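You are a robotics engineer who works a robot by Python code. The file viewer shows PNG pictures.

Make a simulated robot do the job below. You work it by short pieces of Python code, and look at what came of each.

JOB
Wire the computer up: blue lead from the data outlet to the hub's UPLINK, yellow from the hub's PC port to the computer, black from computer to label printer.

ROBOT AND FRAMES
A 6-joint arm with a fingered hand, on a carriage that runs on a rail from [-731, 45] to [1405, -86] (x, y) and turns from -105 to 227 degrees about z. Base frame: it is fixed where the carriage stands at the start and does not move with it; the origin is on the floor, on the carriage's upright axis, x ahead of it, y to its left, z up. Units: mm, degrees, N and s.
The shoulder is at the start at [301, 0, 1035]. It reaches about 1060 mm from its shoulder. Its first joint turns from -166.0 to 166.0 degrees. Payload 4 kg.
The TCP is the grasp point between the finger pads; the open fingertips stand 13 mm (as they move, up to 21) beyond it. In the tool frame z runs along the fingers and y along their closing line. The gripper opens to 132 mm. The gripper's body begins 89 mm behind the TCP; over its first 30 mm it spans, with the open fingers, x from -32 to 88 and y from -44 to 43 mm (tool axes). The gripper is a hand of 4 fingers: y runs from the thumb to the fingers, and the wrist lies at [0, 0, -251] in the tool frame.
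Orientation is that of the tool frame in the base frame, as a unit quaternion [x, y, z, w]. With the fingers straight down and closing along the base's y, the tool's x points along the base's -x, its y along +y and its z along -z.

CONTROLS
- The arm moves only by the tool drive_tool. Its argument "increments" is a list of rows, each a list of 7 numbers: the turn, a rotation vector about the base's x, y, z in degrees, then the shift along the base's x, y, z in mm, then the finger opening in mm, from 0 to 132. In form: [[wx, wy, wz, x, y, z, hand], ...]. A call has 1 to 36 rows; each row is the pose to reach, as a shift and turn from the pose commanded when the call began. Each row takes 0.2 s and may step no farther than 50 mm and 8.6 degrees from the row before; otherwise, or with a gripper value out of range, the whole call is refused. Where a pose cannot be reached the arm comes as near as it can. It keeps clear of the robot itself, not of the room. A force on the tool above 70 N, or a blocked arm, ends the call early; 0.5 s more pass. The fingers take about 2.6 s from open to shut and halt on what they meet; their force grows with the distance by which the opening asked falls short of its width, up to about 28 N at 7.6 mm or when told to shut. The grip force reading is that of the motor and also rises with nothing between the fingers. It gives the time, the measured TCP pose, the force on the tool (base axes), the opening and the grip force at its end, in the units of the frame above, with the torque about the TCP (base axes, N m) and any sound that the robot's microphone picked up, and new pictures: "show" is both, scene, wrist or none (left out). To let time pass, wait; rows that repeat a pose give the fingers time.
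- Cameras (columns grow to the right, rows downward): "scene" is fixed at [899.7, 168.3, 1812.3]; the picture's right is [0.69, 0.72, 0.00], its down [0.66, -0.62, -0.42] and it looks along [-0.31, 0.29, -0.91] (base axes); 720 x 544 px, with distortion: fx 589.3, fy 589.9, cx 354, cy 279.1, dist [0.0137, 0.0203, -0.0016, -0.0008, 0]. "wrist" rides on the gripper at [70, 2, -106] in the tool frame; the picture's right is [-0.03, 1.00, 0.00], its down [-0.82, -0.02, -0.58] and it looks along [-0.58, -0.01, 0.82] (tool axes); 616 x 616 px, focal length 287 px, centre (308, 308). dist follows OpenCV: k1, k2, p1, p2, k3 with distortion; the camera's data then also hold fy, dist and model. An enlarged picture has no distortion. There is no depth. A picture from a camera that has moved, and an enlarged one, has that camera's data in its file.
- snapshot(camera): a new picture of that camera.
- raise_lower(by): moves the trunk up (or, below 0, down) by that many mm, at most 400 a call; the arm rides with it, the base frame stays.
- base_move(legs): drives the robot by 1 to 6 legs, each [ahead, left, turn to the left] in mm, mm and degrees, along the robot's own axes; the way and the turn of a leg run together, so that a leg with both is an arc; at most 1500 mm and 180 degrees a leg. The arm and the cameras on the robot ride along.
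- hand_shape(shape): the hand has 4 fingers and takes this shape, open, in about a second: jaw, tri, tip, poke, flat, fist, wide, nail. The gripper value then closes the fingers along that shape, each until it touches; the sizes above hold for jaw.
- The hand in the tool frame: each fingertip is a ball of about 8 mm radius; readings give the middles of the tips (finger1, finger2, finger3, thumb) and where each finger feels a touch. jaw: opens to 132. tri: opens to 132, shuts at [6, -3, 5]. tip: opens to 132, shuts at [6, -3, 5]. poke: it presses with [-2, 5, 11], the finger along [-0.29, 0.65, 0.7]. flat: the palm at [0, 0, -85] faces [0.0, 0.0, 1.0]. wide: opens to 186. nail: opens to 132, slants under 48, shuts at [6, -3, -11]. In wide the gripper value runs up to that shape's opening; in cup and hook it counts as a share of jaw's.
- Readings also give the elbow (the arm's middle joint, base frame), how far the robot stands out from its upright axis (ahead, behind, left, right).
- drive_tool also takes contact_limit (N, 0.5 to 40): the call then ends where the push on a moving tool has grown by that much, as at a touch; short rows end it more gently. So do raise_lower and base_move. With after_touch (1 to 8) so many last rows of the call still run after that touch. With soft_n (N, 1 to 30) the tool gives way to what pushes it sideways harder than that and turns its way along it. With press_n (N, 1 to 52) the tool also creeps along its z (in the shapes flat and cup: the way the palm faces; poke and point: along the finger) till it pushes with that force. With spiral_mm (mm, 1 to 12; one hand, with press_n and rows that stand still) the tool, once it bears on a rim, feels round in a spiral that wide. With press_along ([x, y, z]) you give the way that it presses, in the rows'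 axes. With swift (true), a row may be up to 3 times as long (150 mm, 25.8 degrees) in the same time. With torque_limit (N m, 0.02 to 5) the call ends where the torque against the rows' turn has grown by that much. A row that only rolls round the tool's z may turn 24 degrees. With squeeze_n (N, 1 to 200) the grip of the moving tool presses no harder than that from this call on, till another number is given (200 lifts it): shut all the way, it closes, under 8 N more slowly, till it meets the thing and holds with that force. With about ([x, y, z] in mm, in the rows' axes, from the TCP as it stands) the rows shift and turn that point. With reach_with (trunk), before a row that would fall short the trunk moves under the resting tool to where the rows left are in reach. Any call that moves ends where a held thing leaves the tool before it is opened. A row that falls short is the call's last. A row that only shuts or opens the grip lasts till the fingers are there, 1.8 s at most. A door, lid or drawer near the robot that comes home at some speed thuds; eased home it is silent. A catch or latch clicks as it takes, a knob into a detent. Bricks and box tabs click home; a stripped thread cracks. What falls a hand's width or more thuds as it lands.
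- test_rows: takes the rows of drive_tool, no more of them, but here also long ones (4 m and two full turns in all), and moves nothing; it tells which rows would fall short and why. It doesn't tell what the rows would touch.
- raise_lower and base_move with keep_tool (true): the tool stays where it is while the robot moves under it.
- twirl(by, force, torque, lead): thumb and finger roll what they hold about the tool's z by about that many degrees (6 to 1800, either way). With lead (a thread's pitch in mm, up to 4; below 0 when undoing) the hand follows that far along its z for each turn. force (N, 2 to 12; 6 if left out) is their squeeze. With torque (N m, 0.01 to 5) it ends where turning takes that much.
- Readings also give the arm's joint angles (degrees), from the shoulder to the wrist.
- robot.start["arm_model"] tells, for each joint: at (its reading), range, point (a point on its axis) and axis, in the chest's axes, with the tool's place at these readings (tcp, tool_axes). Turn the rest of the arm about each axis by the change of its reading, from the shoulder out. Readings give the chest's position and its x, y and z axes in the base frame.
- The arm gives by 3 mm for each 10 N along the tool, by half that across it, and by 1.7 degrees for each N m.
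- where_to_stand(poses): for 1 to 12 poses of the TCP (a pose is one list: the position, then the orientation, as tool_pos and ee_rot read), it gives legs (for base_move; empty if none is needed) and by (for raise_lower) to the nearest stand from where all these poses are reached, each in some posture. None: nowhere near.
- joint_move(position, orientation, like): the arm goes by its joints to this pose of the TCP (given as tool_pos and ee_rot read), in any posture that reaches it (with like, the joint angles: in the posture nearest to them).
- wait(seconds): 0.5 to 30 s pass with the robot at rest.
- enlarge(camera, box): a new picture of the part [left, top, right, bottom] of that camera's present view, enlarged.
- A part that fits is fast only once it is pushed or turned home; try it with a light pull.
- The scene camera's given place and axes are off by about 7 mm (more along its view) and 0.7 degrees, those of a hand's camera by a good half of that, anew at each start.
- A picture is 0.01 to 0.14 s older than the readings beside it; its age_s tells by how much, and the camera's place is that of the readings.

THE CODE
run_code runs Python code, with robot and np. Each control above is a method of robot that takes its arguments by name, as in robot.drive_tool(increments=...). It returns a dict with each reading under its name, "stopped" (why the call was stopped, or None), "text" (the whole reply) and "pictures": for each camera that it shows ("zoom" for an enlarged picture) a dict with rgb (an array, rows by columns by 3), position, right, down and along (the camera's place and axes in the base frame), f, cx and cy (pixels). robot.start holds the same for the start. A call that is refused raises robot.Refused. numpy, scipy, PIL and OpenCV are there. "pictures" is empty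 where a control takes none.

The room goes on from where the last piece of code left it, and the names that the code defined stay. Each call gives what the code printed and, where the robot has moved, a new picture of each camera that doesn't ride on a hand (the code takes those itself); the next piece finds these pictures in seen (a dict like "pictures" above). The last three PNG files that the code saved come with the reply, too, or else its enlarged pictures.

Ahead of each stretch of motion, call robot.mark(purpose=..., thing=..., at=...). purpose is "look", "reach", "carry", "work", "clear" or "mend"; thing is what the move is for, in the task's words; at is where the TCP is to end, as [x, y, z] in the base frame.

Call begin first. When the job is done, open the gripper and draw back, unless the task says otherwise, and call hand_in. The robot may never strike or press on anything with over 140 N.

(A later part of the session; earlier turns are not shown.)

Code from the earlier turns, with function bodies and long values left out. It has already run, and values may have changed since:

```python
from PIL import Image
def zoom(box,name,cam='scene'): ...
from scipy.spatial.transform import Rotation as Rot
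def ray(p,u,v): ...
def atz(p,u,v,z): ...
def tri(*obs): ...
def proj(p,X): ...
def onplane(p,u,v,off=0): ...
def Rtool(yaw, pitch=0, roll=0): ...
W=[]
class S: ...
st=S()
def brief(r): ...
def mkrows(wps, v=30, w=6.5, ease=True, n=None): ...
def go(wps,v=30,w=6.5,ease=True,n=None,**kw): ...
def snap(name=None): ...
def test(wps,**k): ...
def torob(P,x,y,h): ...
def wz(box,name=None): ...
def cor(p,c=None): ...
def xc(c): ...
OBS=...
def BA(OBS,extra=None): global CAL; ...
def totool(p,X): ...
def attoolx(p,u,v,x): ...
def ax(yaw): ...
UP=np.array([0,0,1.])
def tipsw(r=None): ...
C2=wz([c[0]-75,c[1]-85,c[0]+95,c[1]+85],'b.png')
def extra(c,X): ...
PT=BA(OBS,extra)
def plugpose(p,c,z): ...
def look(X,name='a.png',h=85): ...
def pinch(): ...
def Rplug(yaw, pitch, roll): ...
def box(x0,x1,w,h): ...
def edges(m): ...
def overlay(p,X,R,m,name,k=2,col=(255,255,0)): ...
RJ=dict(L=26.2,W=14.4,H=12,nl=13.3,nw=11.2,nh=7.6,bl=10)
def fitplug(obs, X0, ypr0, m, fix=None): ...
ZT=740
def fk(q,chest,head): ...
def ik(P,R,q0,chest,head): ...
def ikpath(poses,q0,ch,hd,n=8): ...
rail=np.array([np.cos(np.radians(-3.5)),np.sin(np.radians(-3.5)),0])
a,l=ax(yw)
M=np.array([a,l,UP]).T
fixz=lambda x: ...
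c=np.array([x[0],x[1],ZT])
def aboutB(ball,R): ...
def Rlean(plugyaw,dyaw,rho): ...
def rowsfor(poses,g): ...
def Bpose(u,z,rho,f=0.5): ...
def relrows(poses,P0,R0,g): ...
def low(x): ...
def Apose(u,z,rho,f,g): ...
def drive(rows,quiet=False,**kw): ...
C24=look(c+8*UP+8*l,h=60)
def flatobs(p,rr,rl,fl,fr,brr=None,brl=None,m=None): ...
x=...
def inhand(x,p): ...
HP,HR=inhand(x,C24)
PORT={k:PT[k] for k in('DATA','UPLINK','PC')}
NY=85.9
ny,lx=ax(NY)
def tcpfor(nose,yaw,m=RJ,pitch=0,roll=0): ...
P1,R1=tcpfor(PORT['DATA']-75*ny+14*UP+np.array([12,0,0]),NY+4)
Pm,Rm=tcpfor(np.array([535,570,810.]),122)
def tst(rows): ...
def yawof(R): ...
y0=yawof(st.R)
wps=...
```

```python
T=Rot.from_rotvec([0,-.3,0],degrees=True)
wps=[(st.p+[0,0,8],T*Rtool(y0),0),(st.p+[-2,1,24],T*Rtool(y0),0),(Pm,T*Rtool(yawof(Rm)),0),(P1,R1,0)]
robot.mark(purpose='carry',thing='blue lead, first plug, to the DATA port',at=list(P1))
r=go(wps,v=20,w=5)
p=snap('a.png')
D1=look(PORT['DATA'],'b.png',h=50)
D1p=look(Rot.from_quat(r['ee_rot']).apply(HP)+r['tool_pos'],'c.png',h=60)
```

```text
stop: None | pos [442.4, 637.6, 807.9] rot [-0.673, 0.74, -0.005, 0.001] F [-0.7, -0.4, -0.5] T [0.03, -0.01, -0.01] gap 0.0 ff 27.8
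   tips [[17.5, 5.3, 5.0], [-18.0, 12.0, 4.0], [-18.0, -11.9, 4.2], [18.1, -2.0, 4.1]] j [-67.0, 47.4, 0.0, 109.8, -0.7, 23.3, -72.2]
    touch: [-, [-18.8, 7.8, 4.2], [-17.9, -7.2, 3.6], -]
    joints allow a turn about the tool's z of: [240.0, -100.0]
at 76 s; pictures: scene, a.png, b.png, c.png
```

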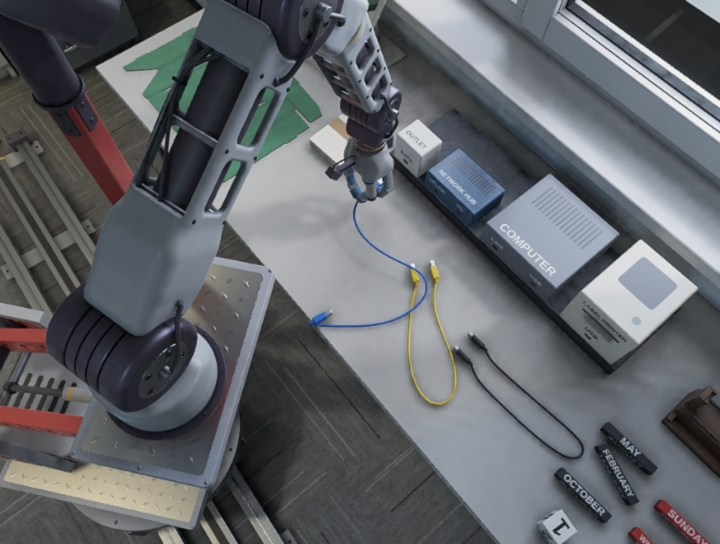

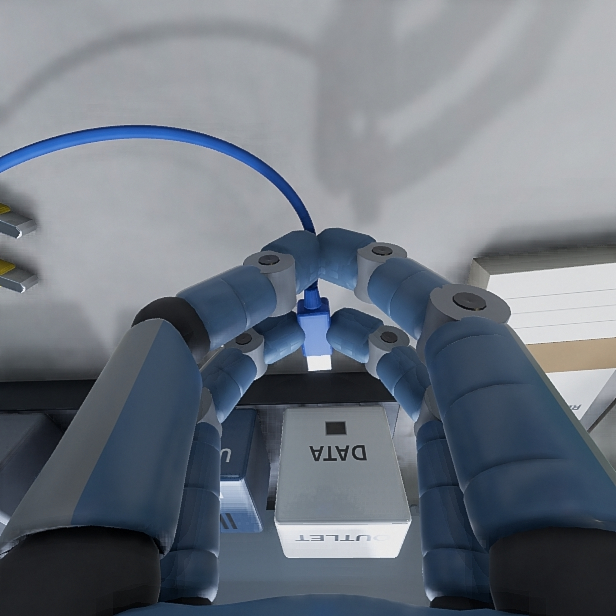

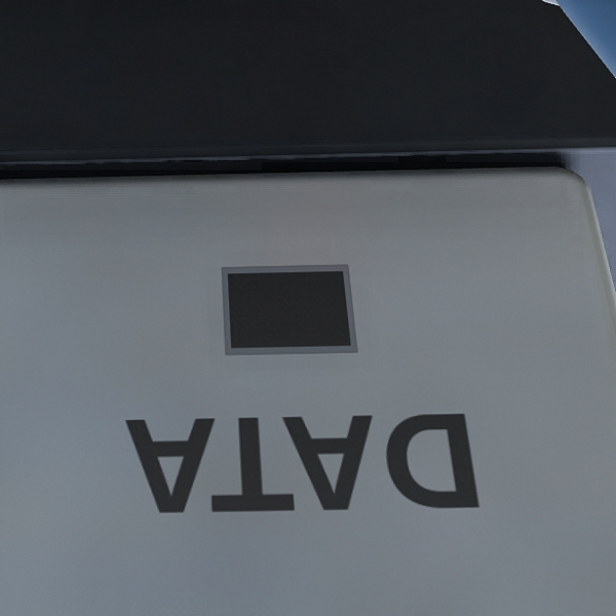

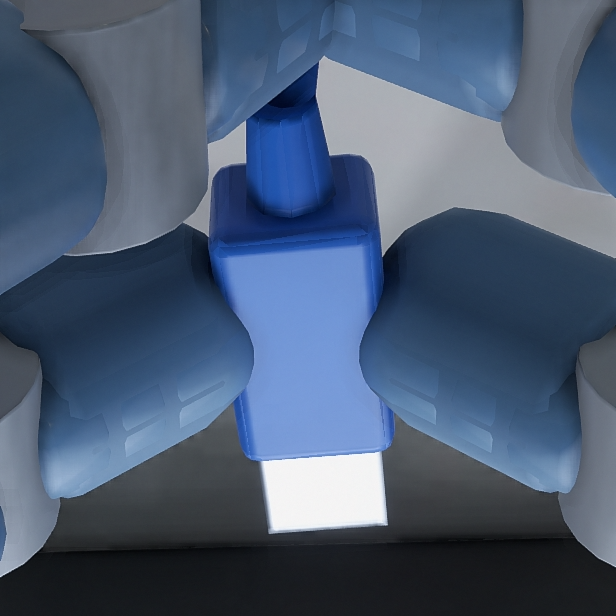

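```python
zs=zoom([285,290,365,350],'a.png');zs2=zoom([290,170,460,350],'b.png')
```

```text
at 76 s; pictures: a.png, b.png
```

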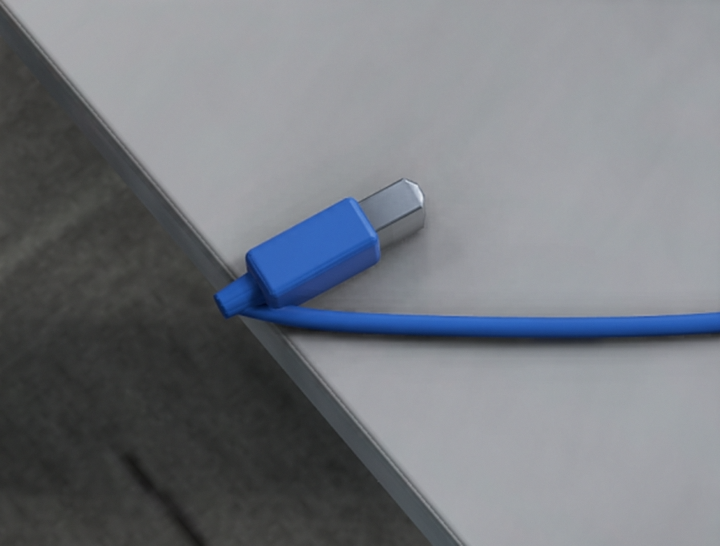

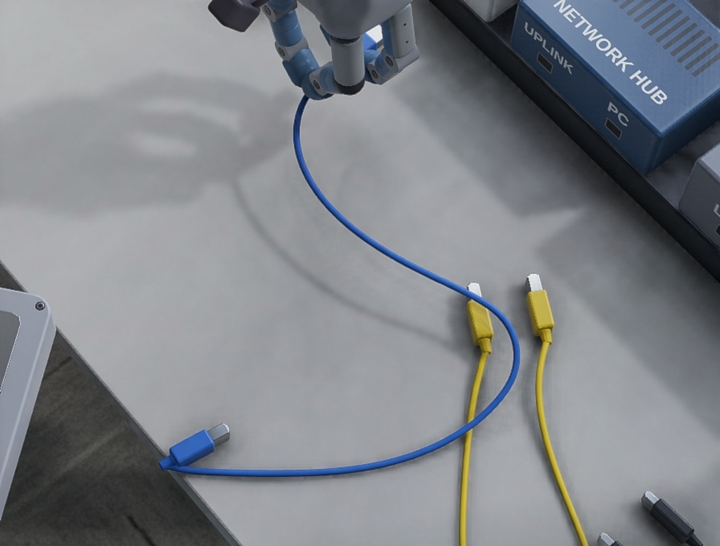

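```python
cD1=[(222,268),(348,264),(358,351),(226,355)]
OBS['DATA'].append((D1,xc(cD1)))
PT=BA(OBS,extra)
def portplane(p,cs,X):
    out=[]
    for q in cs:
        o,d=ray(cor(p),*q);out.append(o+d*((X-o)@ny)/(d@ny))
    P=np.array(out);print('w',np.linalg.norm(P[0]-P[1]).round(2),np.linalg.norm(P[2]-P[3]).round(2),'h',np.linalg.norm(P[1]-P[2]).round(2),np.linalg.norm(P[0]-P[3]).round(2),'dz',(P[0]-P[1])[2].round(2),(P[3]-P[2])[2].round(2),P.mean(0));return P
portplane(D1,cD1,PT['DATA']);portplane(D1,[(228,274),(342,271),(351,345),(231,348)],PT['DATA'])
# plug in hand
Xh=D1p['tR'].apply(HP)+D1p['tp'];y0=yawof(D1p['tR'])
x=fitplug(flatobs(D1p,(214,247),(380,233),(392,449),(245,459),(215,171),(372,157)),Xh,[y0+5,0,0],RJ,lambda x:[(totool(D1p,x[:3])[2]-HP[2])*2])
hp,hr=inhand(x,D1p);print(hp,(hr*Rot.from_quat([0,1,0,0])).as_euler('ZYX',degrees=True))
overlay(D1p,x[:3],Rplug(*x[3:]),RJ,'a.png',1)
```

```text
cal [-3.71 -2.39  9.05  0.16  0.08 -0.44  0.56  0.77 -5.6  -0.12 -0.44  0.33] 
sd  [0.59 0.33 0.69 0.07 0.09 0.08 3.51 3.41 4.93 0.19 0.2  0.15] cost 22.8
b1 [600.3 431.7 754.7] [0.2, 0.1, 0.2, 0.3] [0.4 0.5 0.9]
b1boot [621.2 424.6 748.3] [0.3, 0.2, 0.0, 0.2] [0.5 0.5 1.3]
b2boot [633.5 463.1 746.1] [0.6, 0.7, 0.5, 0.4, 0.8, 0.8] [0.4 0.3 1. ]
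b2 [612.8 470.1 753.6] [0.7, 0.4, 0.5, 0.2] [0.8 0.4 1.3]
DATA [438.  756.4 789.1] [0.3, 0.2, 0.3] [0.5 1.3 1.2]
UPLINK [530.4 750.6 789.4] [0.2, 0.2] [1.3 2.4 2. ]
PC [597.  746.5 789.3] [0.0, 0.0] [1.  2.5 2. ]
b2fl [599.  468.6 753.8] [0.2, 0.2, 0.4, 0.3] [0.8 0.4 1.2]
b1fr [589.5 441.6 752.6] [0.3, 0.5, 0.4, 0.3, 0.6] [0.5 0.4 1. ]
w 14.52 14.55 h 10.73 10.72 dz 0.28 0.27 [438.1 756.4 789. ]
w 13.09 13.27 h 9.12 9.12 dz 0.18 0.17 [438.2 756.4 789. ]
fit [443.  657.2 800.1  88.9  -1.7  -1.1] cost 2.1
[-19.6   1.4   7.7] [-4.4  1.4  0.7]
at 76 s; pictures: a.png
```

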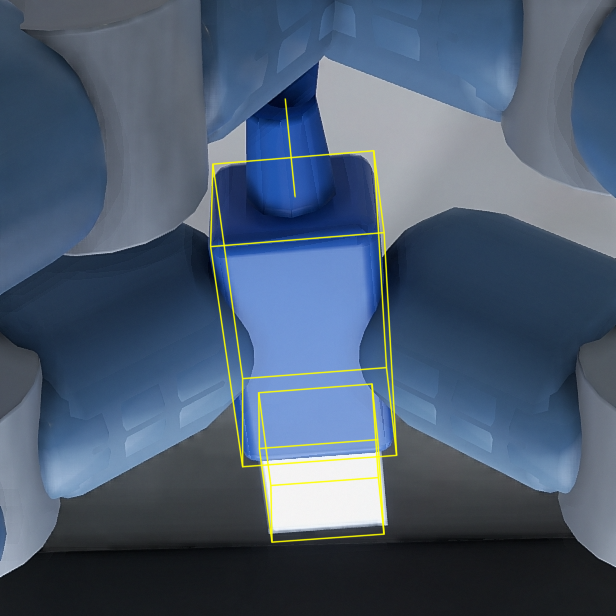

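```python
HP=np.array([-19.8,1.6,7.9]);HR=Rot.from_euler('ZYX',[-4.7,.3,.4],degrees=True)*Rot.from_quat([0,1,0,0])
PORT={k:PT[k] for k in('DATA','UPLINK','PC')}
def nose(m=RJ):
    R=Rot.from_quat(st.r['ee_rot']);Rp=R*HR;return np.array(st.r['tool_pos'])+R.apply(HP)+Rp.apply([m['L']/2+m['nl'],0,0]),Rp.as_euler('ZYX',degrees=True)
MN=np.array([ny,lx,UP]).T
def noserel(k,m=RJ): n,e=nose(m);print('nose-port (fwd,left,up)',(n-PORT[k])@MN,'ypr',e)
off=st.p-np.array(st.r['tool_pos']);print(off)
P2,R2=tcpfor(PORT['DATA']-10*ny,NY)
robot.mark(purpose='carry',thing='blue lead, first plug, to the DATA port',at=list(P2))
wps=[(P2-25*ny+3*UP+off*.5,R2,0),(P2+off*.5,R2,0)];test(wps,v=12)
r=go(wps,v=12);noserel('DATA')
D2=look(PORT['DATA']-8*ny,'a.png',h=45)
zs=zoom([375,135,435,185],'b.png')
```

```text
[0.2 0.7 1.7]
every row is in reach
stop: None | pos [434.6, 700.0, 796.5] rot [-0.649, 0.76, 0.004, 0.005] F [-1.0, -0.1, -0.3] T [-0.03, -0.01, -0.02] gap 0.0 ff 28.4
   tips [[17.5, 5.3, 5.0], [-18.0, 12.0, 4.0], [-18.0, -11.9, 4.2], [18.1, -2.0, 4.1]] j [-66.5, 52.9, 0.0, 98.2, -0.5, 28.2, -69.2]
    touch: [-, [-18.0, 8.2, 3.5], [-17.9, -7.2, 4.5], -]
    joints allow a turn about the tool's z of: [240.0, -100.0]
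nose-port (fwd,left,up) [-10.2  -0.8  -0. ] ypr [85.7 -0.4 -0.5]
at 78 s; pictures: scene, a.png, b.png
```

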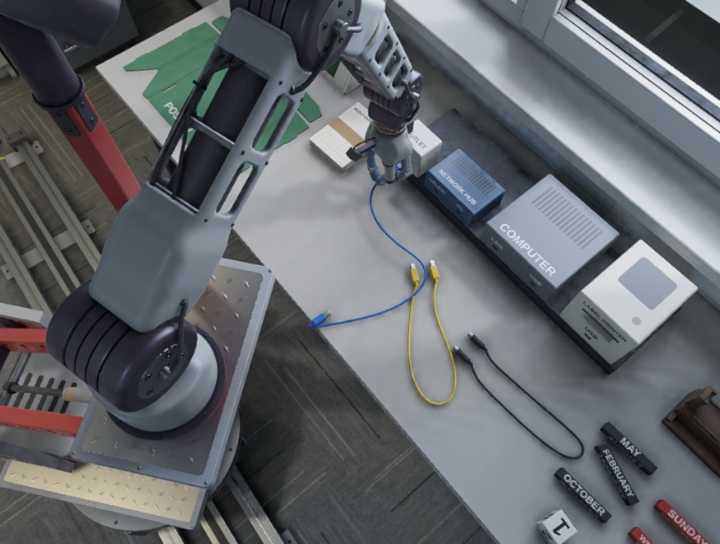

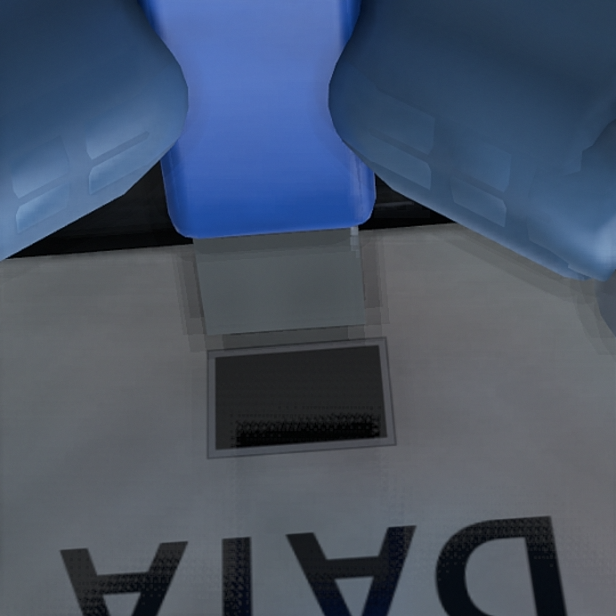

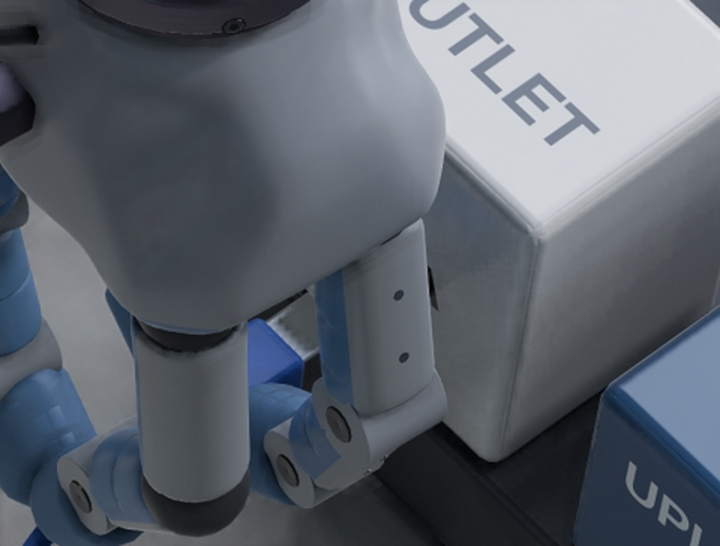

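```python
cD2=[(207,351),(386,338),(397,445),(207,459)]
OBS['DATA'].append((D2,xc(cD2)))
PT=BA(OBS,extra);PORT={k:PT[k] for k in('DATA','UPLINK','PC')}
portplane(D2,cD2,PT['DATA']);portplane(D1,cD1,PT['DATA'])
noserel('DATA')
R=D2['tR'];im=overlay(D2,D2['tp']+R.apply(HP),R*HR,RJ,None,1)
im=np.clip(im.astype(float)*1.6,0,255).astype(np.uint8);Image.fromarray(im).save('a.png')
n,_=nose()
for q in [(206,334),(366,324),(194,238),(358,228)]: print((atz(cor(D2),*q,n[2]+3.9)-PORT['DATA'])@MN)
```

```text
cal [-3.19 -2.33  8.84  0.19  0.02 -0.4   0.58  0.69 -5.46 -0.13 -0.44  0.3 ] 
sd  [0.55 0.33 0.68 0.07 0.08 0.08 3.5  3.39 4.81 0.19 0.2  0.15] cost 27.4
b1 [600.5 431.6 754.8] [0.2, 0.1, 0.2, 0.3] [0.4 0.5 0.9]
b1boot [621.4 424.4 748.4] [0.3, 0.3, 0.0, 0.2] [0.4 0.5 1.3]
b2boot [633.7 463.1 746.1] [0.6, 0.8, 0.6, 0.4, 0.9, 0.8] [0.4 0.3 1. ]
b2 [613.  470.  753.6] [0.7, 0.4, 0.5, 0.2] [0.8 0.4 1.3]
DATA [438.9 755.9 790.1] [0.4, 0.2, 0.8, 0.9] [0.4 1.1 1.1]
UPLINK [530.9 750.2 790.1] [0.2, 0.2] [1.3 2.4 1.9]
PC [597.5 746.  790.1] [0.0, 0.0] [1.  2.4 2. ]
b2fl [599.1 468.6 753.8] [0.2, 0.2, 0.4, 0.3] [0.8 0.4 1.2]
b1fr [589.6 441.5 752.6] [0.3, 0.5, 0.5, 0.4, 0.7] [0.4 0.4 1. ]
w 14.43 14.49 h 10.6 10.67 dz 0.09 0.17 [439.5 755.9 790.7]
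w 14.51 14.55 h 10.72 10.71 dz 0.28 0.27 [438.2 756.  789.4]
nose-port (fwd,left,up) [-9.7  0.1 -1. ] ypr [85.7 -0.4 -0.5]
[-10.4  -6.9   2.9]
[-10.3   5.    2.9]
[-20.5  -6.7   2.9]
[-20.3   5.    2.9]
at 78 s; pictures: a.png
```

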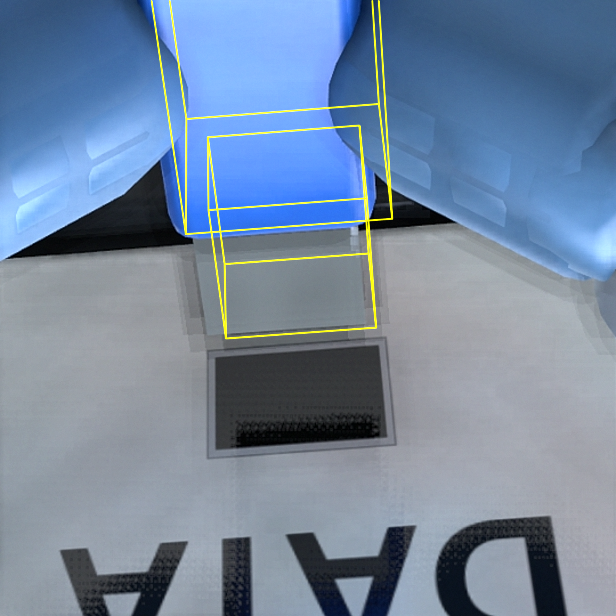

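```python
w0=robot.start['pictures']['wrist'];R0_=Rot.from_quat(robot.start['ee_rot'])
def camR(p):
    U,_,Vt=np.linalg.svd(np.array([p['right'],p['down'],p['along']],float).T);return Rot.from_matrix(U@Vt)
for p in (W[1],C2,C24,D1,D1p,D2): print(np.array2string(totool(p,p['position']),precision=2),np.array2string((p['tR'].inv()*camR(p)).as_euler('ZYX',degrees=True),precision=2))
robot.mark(purpose='work',thing='blue lead: push the plug into the DATA port',at=list(st.p+22*ny))
rows=[[0,0,0,*(ny*i*2+min(i/3,1)*(0.5*UP+0.3*lx)),0] for i in range(1,9)]
r=drive(rows,contact_limit=4);noserel('DATA')
D3=look(PORT['DATA']-6*ny,'a.png',h=45)
```

```text
[  70.67    0.79 -107.6 ] [ 91.4   -0.1  -35.27]
[  70.85    1.45 -106.97] [ 91.44  -0.1  -35.37]
[  70.72    2.41 -107.42] [ 91.29   0.05 -35.45]
[  69.19    1.49 -105.96] [ 91.29   0.14 -35.25]
[  69.19    1.49 -105.96] [ 91.29   0.14 -35.25]
[  67.69    1.16 -105.68] [ 91.37   0.05 -35.29]
stop: stopped in row 8: the force on the tool changed by as much as was asked; the commanded pose now lies on the row's line, as far along as the tool got | pos [433.8, 714.7, 796.7] rot [-0.649, 0.76, 0.005, 0.005] F [0.7, 2.0, 0.8] T [0.0, 0.03, -0.05] gap 0.0 ff 28.1
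   tips [[17.5, 5.3, 5.0], [-18.0, 12.0, 4.0], [-18.0, -11.9, 4.2], [18.1, -2.0, 4.1]] j [-66.2, 53.9, 0.0, 95.4, -0.5, 29.9, -69.4]
    touch: [-, [-19.0, 8.2, 3.7], [-17.7, -7.6, 3.5], -]
    joints allow a turn about the tool's z of: [240.0, -100.0]
    stopped in row 8: the force on the tool changed by as much as was asked; the commanded pose now lies on the row's line, as far along as the tool got
nose-port (fwd,left,up) [ 4.9  1.9 -0.8] ypr [85.7 -0.5 -0.4]
at 80 s; pictures: scene, a.png
```

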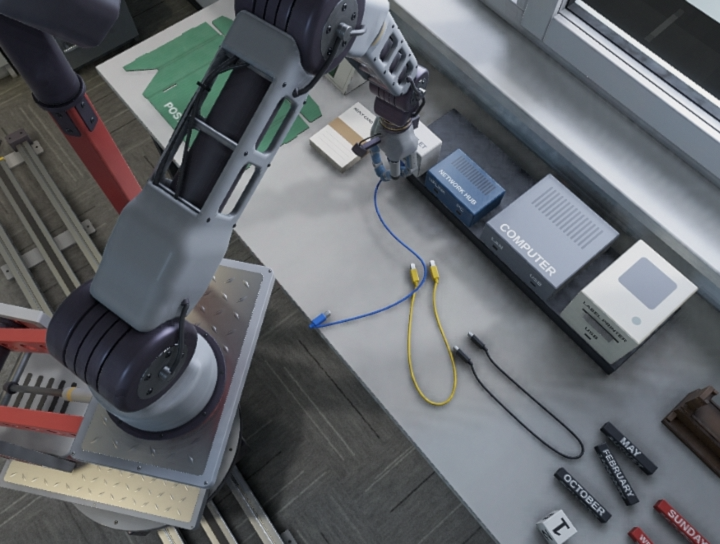

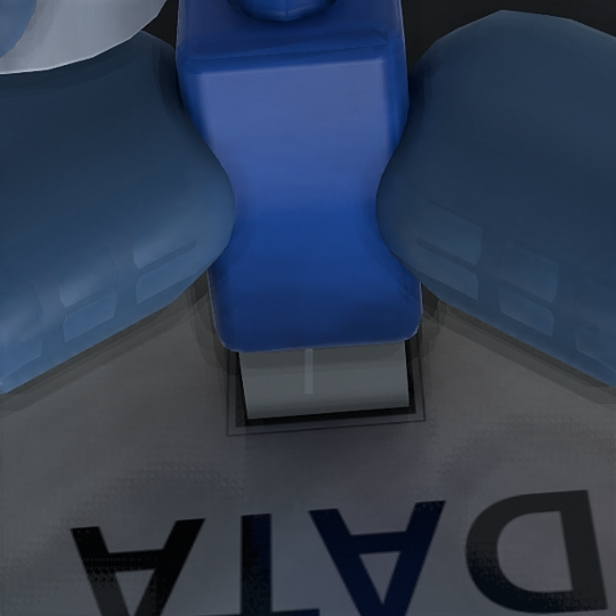

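```python
r=drive([[0,0,0,*(ny*i*1.5),0] for i in range(1,9)],contact_limit=18);noserel('DATA')
D4=look(PORT['DATA']-6*ny,'a.png',h=45)
```

```text
stop: None | pos [436.3, 722.3, 796.0] rot [-0.651, 0.759, 0.002, 0.003] F [-0.9, -9.3, 2.3] T [0.01, -0.01, 0.02] gap 0.0 ff 28.3
   tips [[17.5, 5.3, 5.0], [-18.0, 12.0, 4.0], [-18.0, -11.9, 4.2], [18.1, -2.0, 4.1]] j [-65.9, 54.6, 0.0, 93.5, -0.4, 31.4, -69.9]
    touch: [-, [-18.7, 7.5, 3.3], [-18.4, -6.4, 3.9], -]
    joints allow a turn about the tool's z of: [240.0, -100.0]
    heard: snap
nose-port (fwd,left,up) [12.6  0.2 -1.8] ypr [85.9 -0.1 -0.5]
at 82 s; pictures: scene, a.png
```

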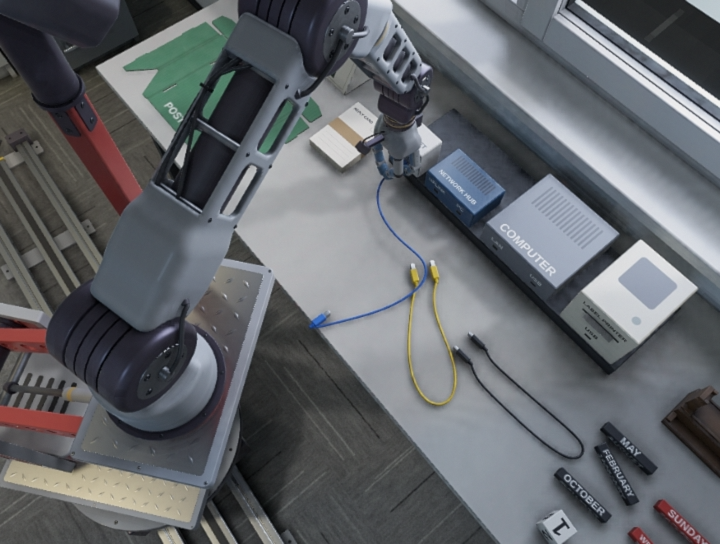

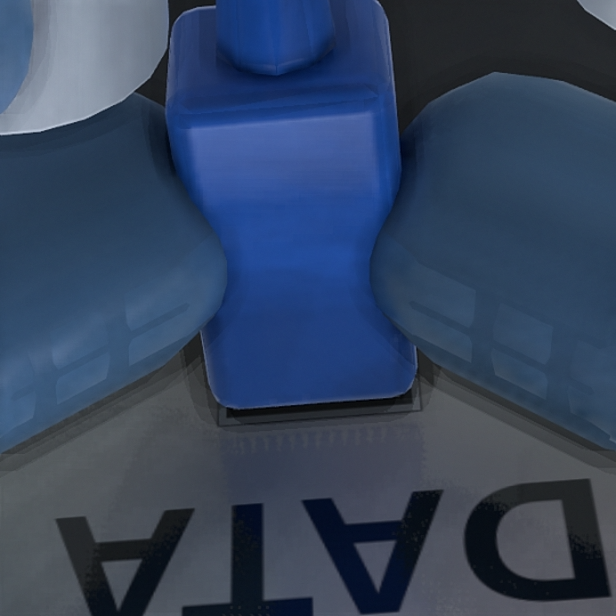

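```python
robot.mark(purpose='work',thing='blue lead: light pull on the plug in the DATA port',at=list(st.p-5*ny))
r=drive([[0,0,0,*(-ny*d),0] for d in (1.2,2.4,3.4,4.2,4.2,4.2)]);noserel('DATA')
D5=look(PORT['DATA']-6*ny,'a.png',h=45)
```

```text
stop: None | pos [434.7, 721.7, 796.5] rot [-0.65, 0.76, 0.006, 0.006] F [0.1, 0.4, -0.2] T [-0.05, 0.03, 0.01] gap 0.0 ff 27.5
   tips [[17.5, 5.3, 5.0], [-18.0, 12.0, 4.0], [-18.0, -11.9, 4.2], [18.1, -2.0, 4.1]] j [-66.0, 54.3, 0.0, 93.9, -0.4, 31.0, -69.8]
    mean force: [-0.33, -0.19, -1.38]
    touch: [-, [-19.0, 8.5, 4.2], [-18.5, -7.2, 3.4], -]
    joints allow a turn about the tool's z of: [240.0, -100.0]
nose-port (fwd,left,up) [12.   1.6 -0.8] ypr [85.8 -0.7 -0.4]
at 84 s; pictures: scene, a.png
```

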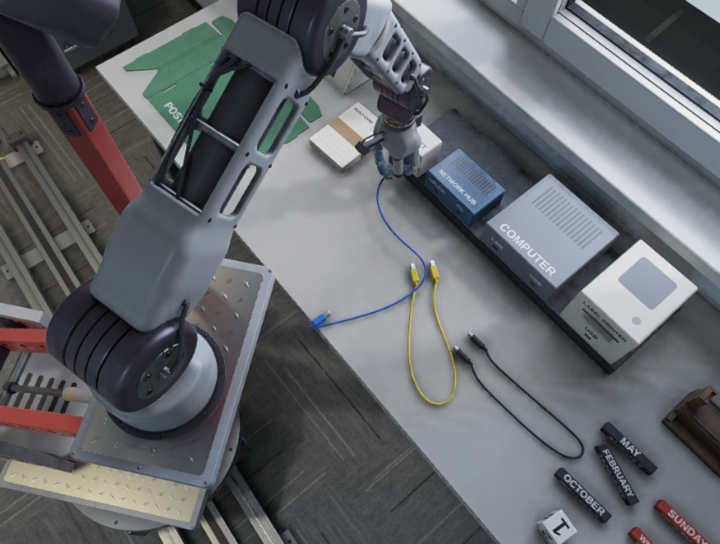

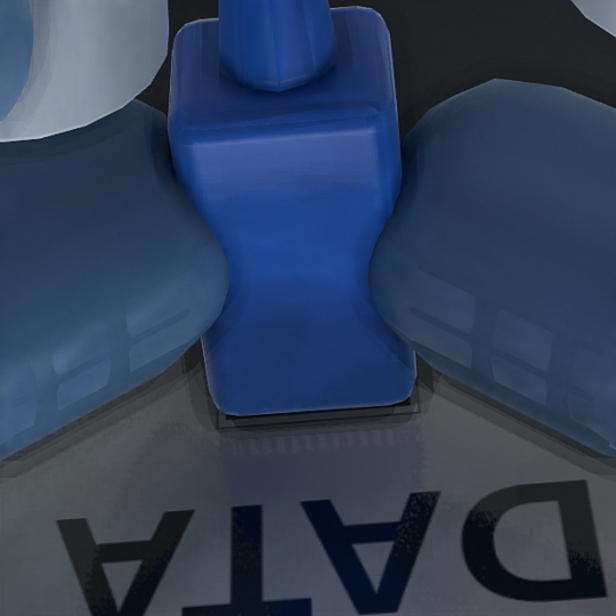

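```python
r=drive([[0,0,0,*(-ny*d),0] for d in (.8,1.6,1.6,1.6)]);noserel('DATA')
D6=look(PORT['DATA']-6*ny,'a.png',h=45)
zs=zoom([285,290,365,350],'b.png')
```

```text
stop: None | pos [434.4, 721.3, 796.6] rot [-0.649, 0.761, 0.006, 0.006] F [1.0, 5.4, -1.3] T [0.01, -0.01, -0.04] gap 0.0 ff 27.7
   tips [[17.5, 5.3, 5.0], [-18.0, 12.0, 4.0], [-18.0, -11.9, 4.2], [18.1, -2.0, 4.1]] j [-66.0, 54.2, 0.0, 94.2, -0.5, 30.6, -69.6]
    mean force: [1.18, 5.17, -0.51]
    touch: [-, [-19.1, 7.8, 3.9], [-17.8, -7.3, 4.0], -]
    joints allow a turn about the tool's z of: [240.0, -100.0]
nose-port (fwd,left,up) [11.6  1.7 -0.7] ypr [85.6 -0.7 -0.4]
at 85 s; pictures: scene, a.png, b.png
```

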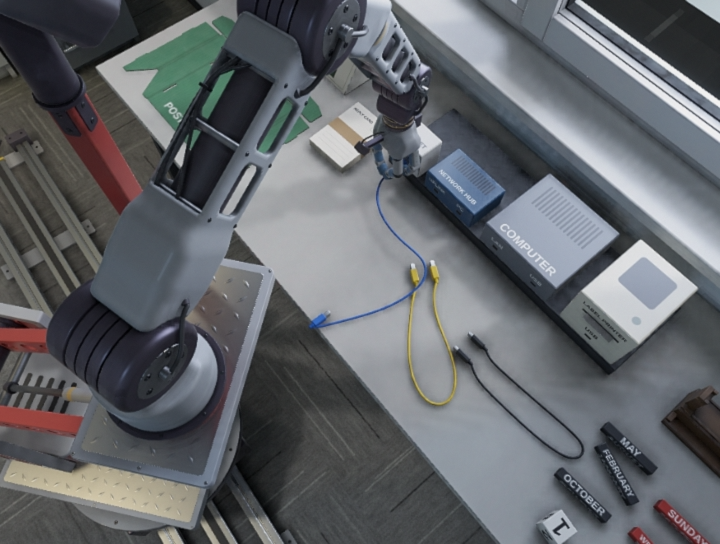

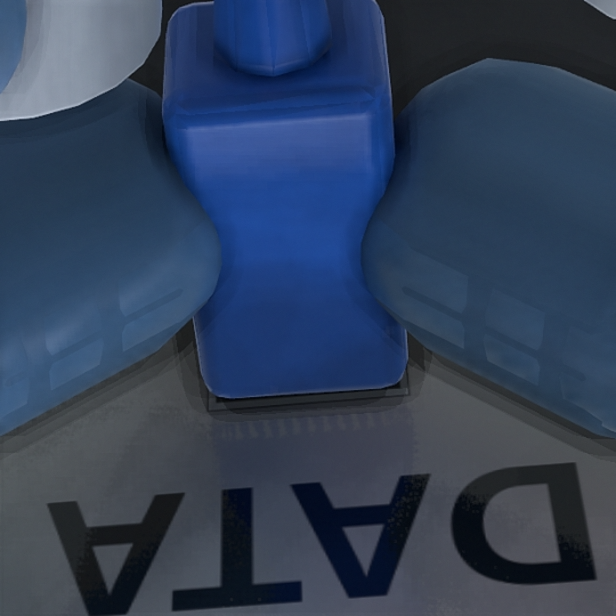

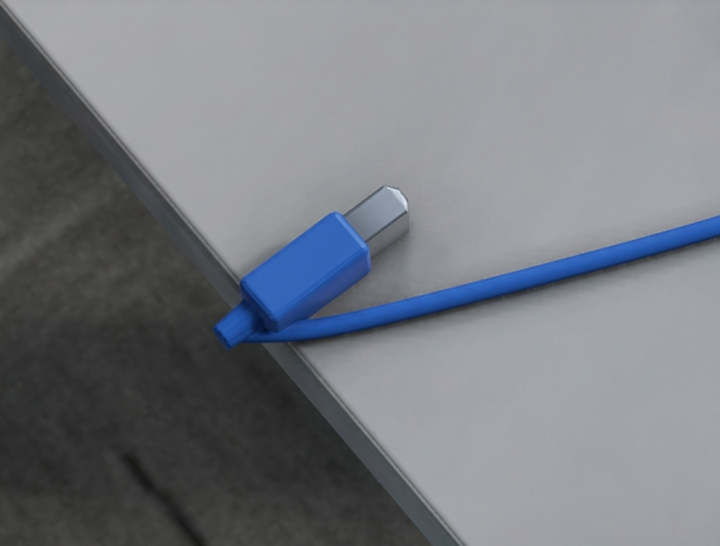

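```python
robot.mark(purpose='clear',thing='blue lead, plug in the DATA port',at=[490,600,870])
r=drive([[0,0,0,*(ny*1.4),0],[0,0,0,*(ny*1.4),28],[0,0,0,*(ny*1.4),28]],quiet=True);print(r['fingertips'],r['wrist_force'])
R=Rtool(82)
r=go([(st.p-4*ny+25*UP,st.R,28),(st.p-35*ny+60*UP+[8,0,0],R,28),(np.array([490,600,870.]),R,28)],v=25)
zs=zoom([370,130,450,200],'a.png')
zs2=zoom([290,170,460,350],'b.png')
```

```text
[[18.3, 22.0, 5.2], [-18.2, 22.1, 4.9], [-18.4, -21.9, 5.1], [18.9, -22.2, 5.4]] [0.7, -0.2, -0.1]
stop: None | pos [492.2, 598.7, 871.0] rot [-0.654, 0.756, 0.002, 0.0] F [-0.5, 0.4, 0.4] T [-0.03, 0.0, -0.01] gap 28.0 ff 0.0
   tips [[18.3, 22.0, 5.2], [-18.2, 22.1, 4.9], [-18.4, -21.9, 5.1], [18.9, -22.2, 5.4]] j [-61.9, 36.5, 0.0, 119.8, 0.3, 23.6, -75.2]
    joints allow a turn about the tool's z of: [250.0, -90.0]
at 88 s; pictures: scene, a.png, b.png
```

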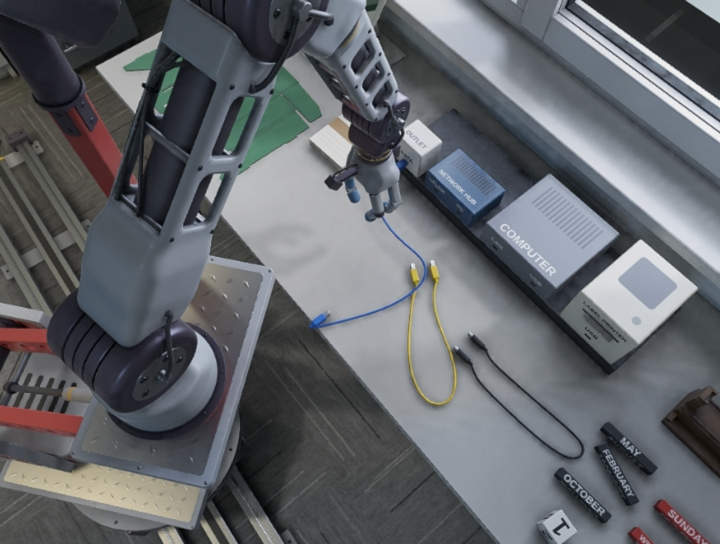

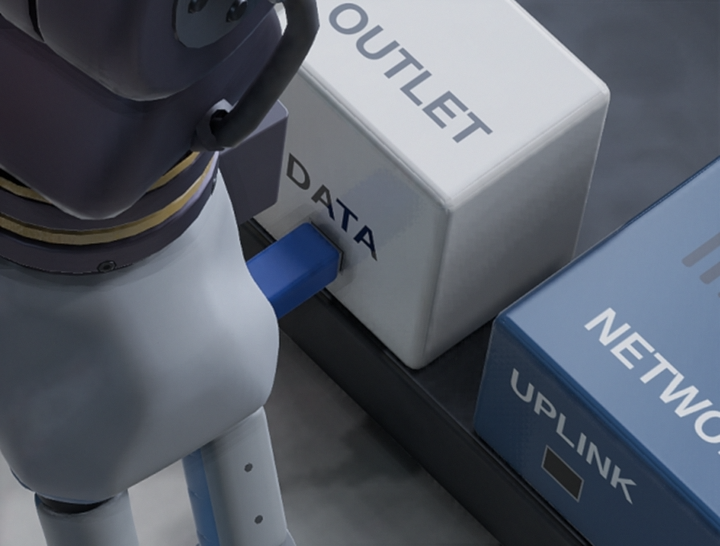

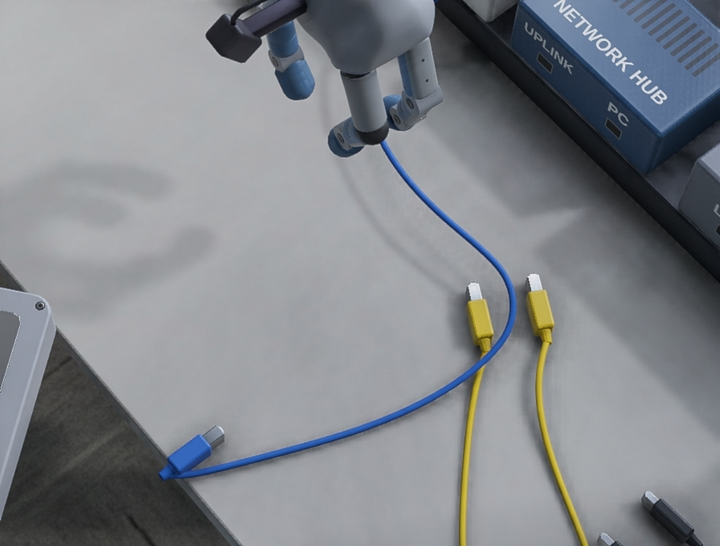

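```python
p=snap('a.png')
E1=look((PORT['UPLINK']+PORT['PC'])/2,'b.png',h=60)
h=np.radians(34.8);leg=Rot.from_euler('z',-34.8,degrees=True).apply(-200*rail);print(leg)
robot.mark(purpose='reach',thing='blue lead, second plug',at=[490,600,870])
r=robot.base_move(legs=[[float(leg[0]),float(leg[1]),0]],keep_tool=True);st.r=r;brief(r);print(r['chest position'],r['robot x, y, heading'])
st.p=np.array(r['tool_pos']);st.R=Rot.from_quat(r['ee_rot']);ch=np.array(r['chest position']);hd=r['robot x, y, heading'][2]
zs=zoom([285,290,365,350],'c.png')
```

```text
[-157.  124.    0.]
stop: None | pos [494.5, 597.8, 870.8] rot [-0.654, 0.756, 0.001, 0.0] F [0.7, 0.0, 0.0] T [0.0, -0.01, 0.04] gap 28.0 ff 0.1
   tips [[18.3, 22.0, 5.2], [-18.2, 22.1, 4.9], [-18.4, -21.9, 5.1], [18.9, -22.2, 5.4]] j [-37.6, 37.0, 0.0, 118.6, 0.2, 24.4, -99.5]
[350.7, 141.2, 1133.0] [136.7, -4.5, 35.0]
at 93 s; pictures: scene, a.png, b.png, c.png
```

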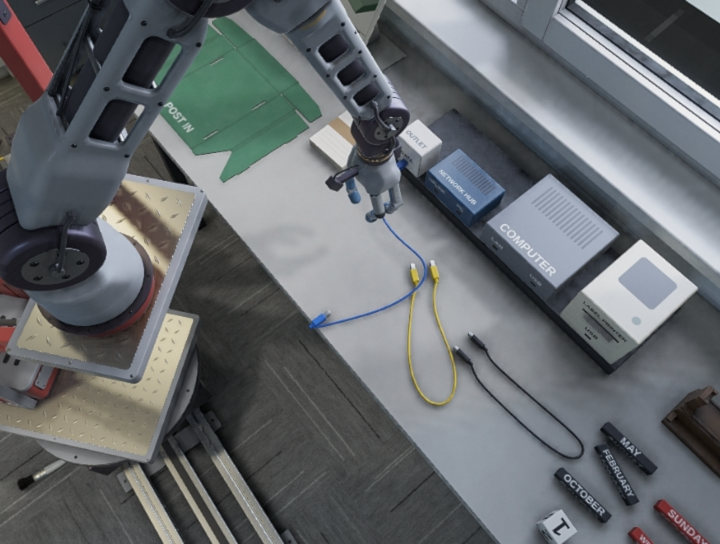

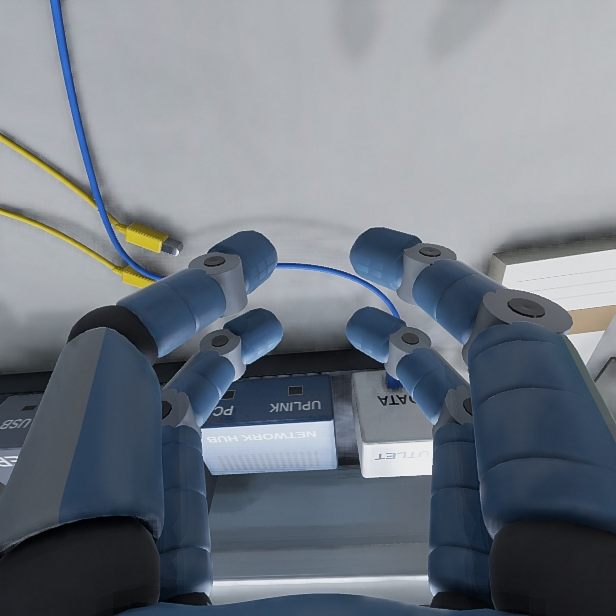

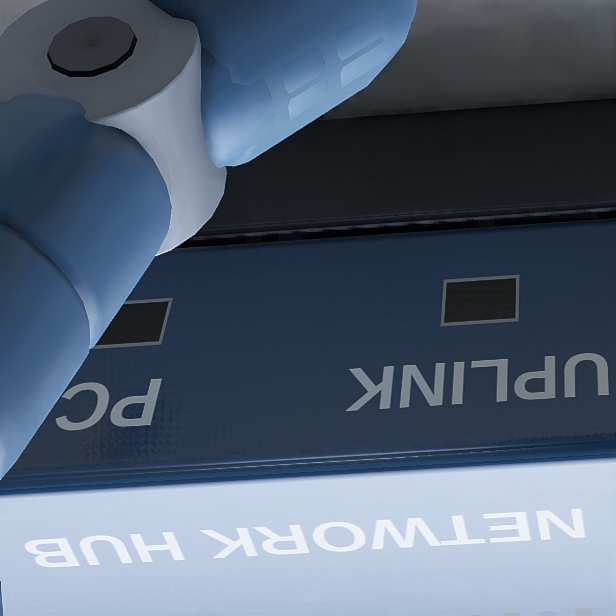

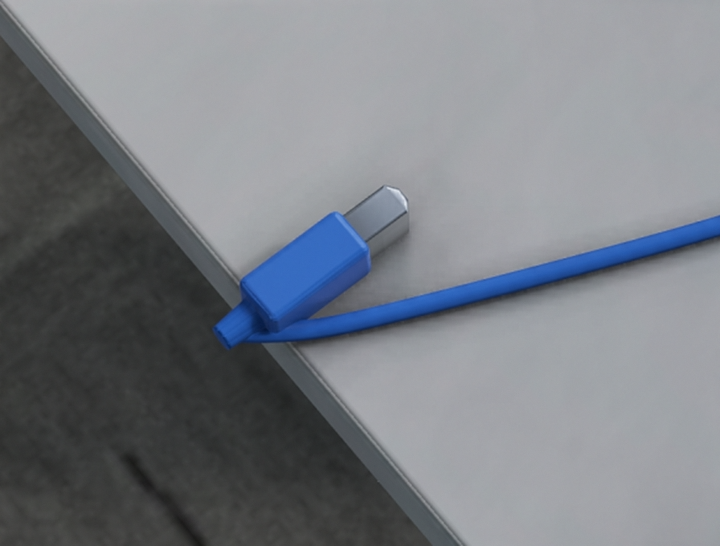

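```python
OBS['UPLINK'].append((E1,xc([(444,280),(519,275),(518,320),(441,326)])))
PT=BA(OBS,extra);PORT={k:PT[k] for k in('DATA','UPLINK','PC')}
c,yw=plugpose(zs,[(240,287),(268,319),(368,249),(337,211)],754.4)
a,l=ax(yw);M=np.array([a,l,UP]).T;c[2]=ZT
for q in [(250,335),(300,328),(400,308),(500,285),(700,232)]: print('cable',(atz(cor(zs),*q,742)-c)@M)
for q in [(100,110),(400,465)]: print('edge',(atz(cor(zs),*q,740)-c)@M)
R=Rtool(yw)
tg=c-20*a+45*UP
wps=[(np.array([535,450,830.]),R,26),(tg,R,26)]
test(wps+[(tg-25*UP,R,26)]);ikpath([(w_[0],w_[1]) for w_ in wps],st.r['joint angles'],ch,hd)
```

```text
cal [-3.07 -2.33  8.8   0.2   0.01 -0.39  0.58  0.82 -5.98 -0.13 -0.43  0.29] 
sd  [0.52 0.33 0.68 0.07 0.08 0.08 3.5  3.36 4.41 0.19 0.2  0.15] cost 27.7
b1 [600.5 431.5 754.8] [0.2, 0.1, 0.2, 0.3] [0.4 0.5 0.9]
b1boot [621.4 424.4 748.5] [0.3, 0.3, 0.0, 0.2] [0.4 0.5 1.3]
b2boot [633.7 463.1 746. ] [0.6, 0.8, 0.6, 0.4, 0.9, 0.8] [0.4 0.3 1. ]
b2 [613.  470.  753.5] [0.7, 0.4, 0.5, 0.2] [0.8 0.4 1.3]
DATA [438.9 755.9 790.1] [0.3, 0.1, 0.8, 0.9] [0.4 1.1 1.1]
UPLINK [531.6 749.2 791.1] [0.2, 0.4, 0.2] [0.5 1.1 1.2]
PC [597.7 745.6 790.4] [0.0, 0.0] [1.  2.2 1.8]
b2fl [599.2 468.6 753.8] [0.2, 0.2, 0.4, 0.3] [0.8 0.4 1.2]
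b1fr [589.6 441.5 752.6] [0.3, 0.5, 0.5, 0.4, 0.7] [0.4 0.3 1. ]
centre [565.  397.2 754.4] yaw 85.7 len 26.3 w 9.4 11.0
cable [-16.   -1.1   2. ]
cable [-6.7 -6.5  2. ]
cable [ 12.6 -16.3   2. ]
cable [ 32.5 -25.6   2. ]
cable [ 73.5 -43.1   2. ]
edge [-9.5 61.3  0. ]
edge [ -8.6 -43.5   0. ]
every row is in reach
[ -24.2   36.2  138.1    0.     5.7 -116.6] err 0.0 wrist [ 535.   450.  1081.4] j5 0.0 0.0 j7 -117.0 -100.0
[ -13.    43.2  143.1   -0.    -6.3 -127.8] err 0.0 wrist [ 563.6  377.2 1036.4] j5 -0.0 0.0 j7 -128.0 -117.0
at 93 s; pictures: scene
```

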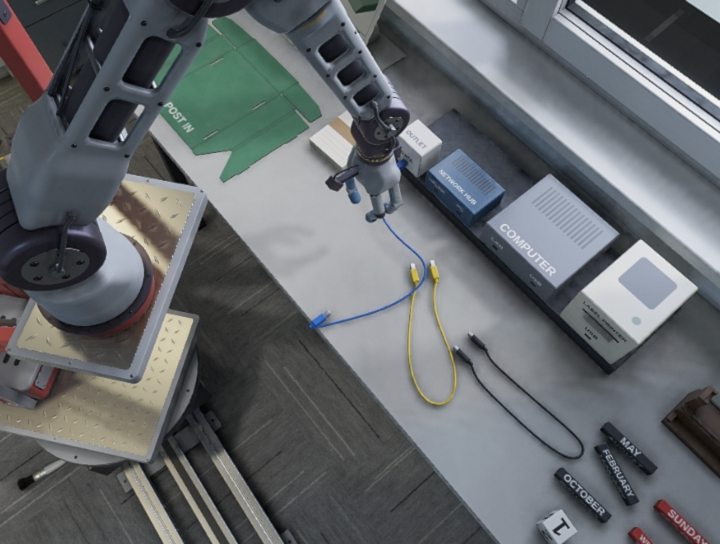

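```python
robot.mark(purpose='reach',thing='blue lead, second plug',at=list(c-18*a+19*UP))
tg=c-18*a+40*UP
r=go([(np.array([540,450,825.]),R,24),(tg,R,22)],v=28)
G1=look(c+7*UP,'a.png',h=70)
```

```text
stop: None | pos [563.3, 379.9, 779.0] rot [-0.681, 0.733, 0.002, 0.001] F [0.3, 0.8, 0.2] T [-0.01, -0.01, -0.05] gap 24.5 ff 0.1
   tips [[17.5, 19.7, 6.1], [-18.0, 20.2, 5.1], [-18.2, -19.4, 5.1], [18.0, -20.0, 4.9]] j [-13.4, 44.2, 0.0, 142.7, -1.0, -7.0, -126.4]
    joints allow a turn about the tool's z of: [300.0, -50.0]
at 96 s; pictures: scene, a.png
```

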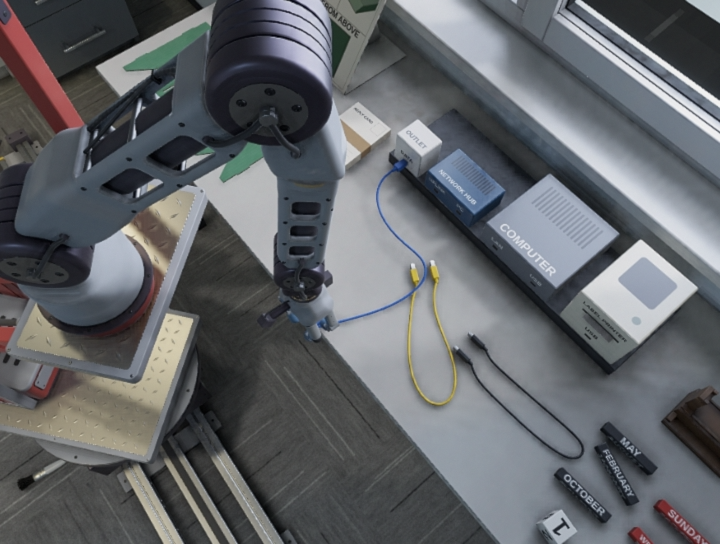

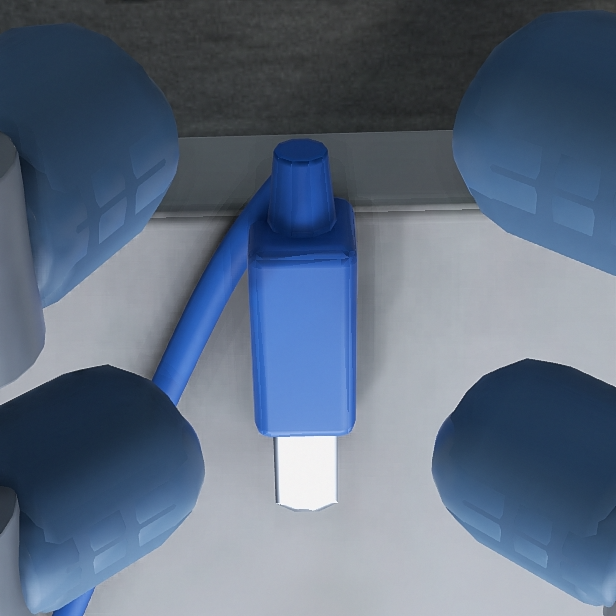

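```python
CP=np.mean([totool(p,p['position']) for p in W],0);CR=Rot.concatenate([p['tR'].inv()*camR(p) for p in W]).mean();print(np.array2string(CP,precision=2),np.std([totool(p,p['position']) for p in W],0))
def fixcam(p):
    # one consistent tool pose for the picture: mean of the tool reading and the one implied by the camera's data
    Rc=camR(p)*CR.inv();R=Rot.concatenate([Rc,p['tR']]).mean();t=(np.array(p['position'])-Rc.apply(CP)+p['tp'])/2
    p['tp']=t;p['tR']=R;p['position']=t+R.apply(CP);p['right'],p['down'],p['along']=(R*CR).as_matrix().T
    return p
def look(X,name='a.png',h=85):
    p=snap();cc=proj(cor(p),X);cc=np.clip(cc,h,616-h);z=fixcam(wz([cc[0]-h,cc[1]-h,cc[0]+h,cc[1]+h],name));st.v=z;return z
def tipsv(p=None):
    p=p or st.v;return p['tR'].apply(np.array(st.r['fingertips']))+p['tp']
G1=fixcam(G1);st.v=G1
c,yw=plugpose(G1,[(250,260),(357,260),(354,433),(257,434)],754.4)
a,l=ax(yw);M=np.array([a,l,UP]).T;c[2]=ZT
print((tipsv()-c)@M,st.p,G1['tp'])
t=tipsv();d=c+1*a+13.8*UP-(t[1]+t[2])/2;print(d)
r=drive([[0,0,0,*(d*f),g] for f,g in [(.25,22),(.55,21),(.8,20),(.95,19),(1,19),(1,0)]],squeeze_n=6)
G2=look(c+7*UP,'a.png',h=70);print((tipsv()-c)@M)
```

```text
[  69.77    1.51 -106.75] [0.7 0.7 1. ]
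centre [565.7 398.1 754.4] yaw 85.6 len 24.9 w 12.0 12.0
[[-35.7  20.7  33. ]
 [ -0.2  21.3  34.1]
 [  0.1 -18.3  34.1]
 [-36.1 -19.   34.1]] [563.7 379.2 780. ] [563.2 380.  779.1]
[  1.6   0.9 -20.3]
stop: None | pos [565.2, 382.6, 759.3] rot [-0.68, 0.733, 0.001, 0.001] F [0.7, 0.3, 0.1] T [0.02, -0.02, 0.01] gap 4.2 ff 5.9
   tips [[17.3, 6.1, 4.5], [-18.2, 11.4, 4.8], [-18.2, -11.4, 5.0], [18.6, -6.1, 3.8]] j [-13.2, 47.7, 0.0, 141.3, -0.5, -9.1, -127.1]
    touch: [-, [-17.9, 6.5, 5.4], [-17.5, -5.9, 4.8], -]
    joints allow a turn about the tool's z of: [300.0, -40.0]
[[-33.2   4.9  14.9]
 [  2.3  10.2  14.7]
 [  2.3 -12.6  14.5]
 [-34.5  -7.3  15.6]]
at 98 s; pictures: scene, a.png
```

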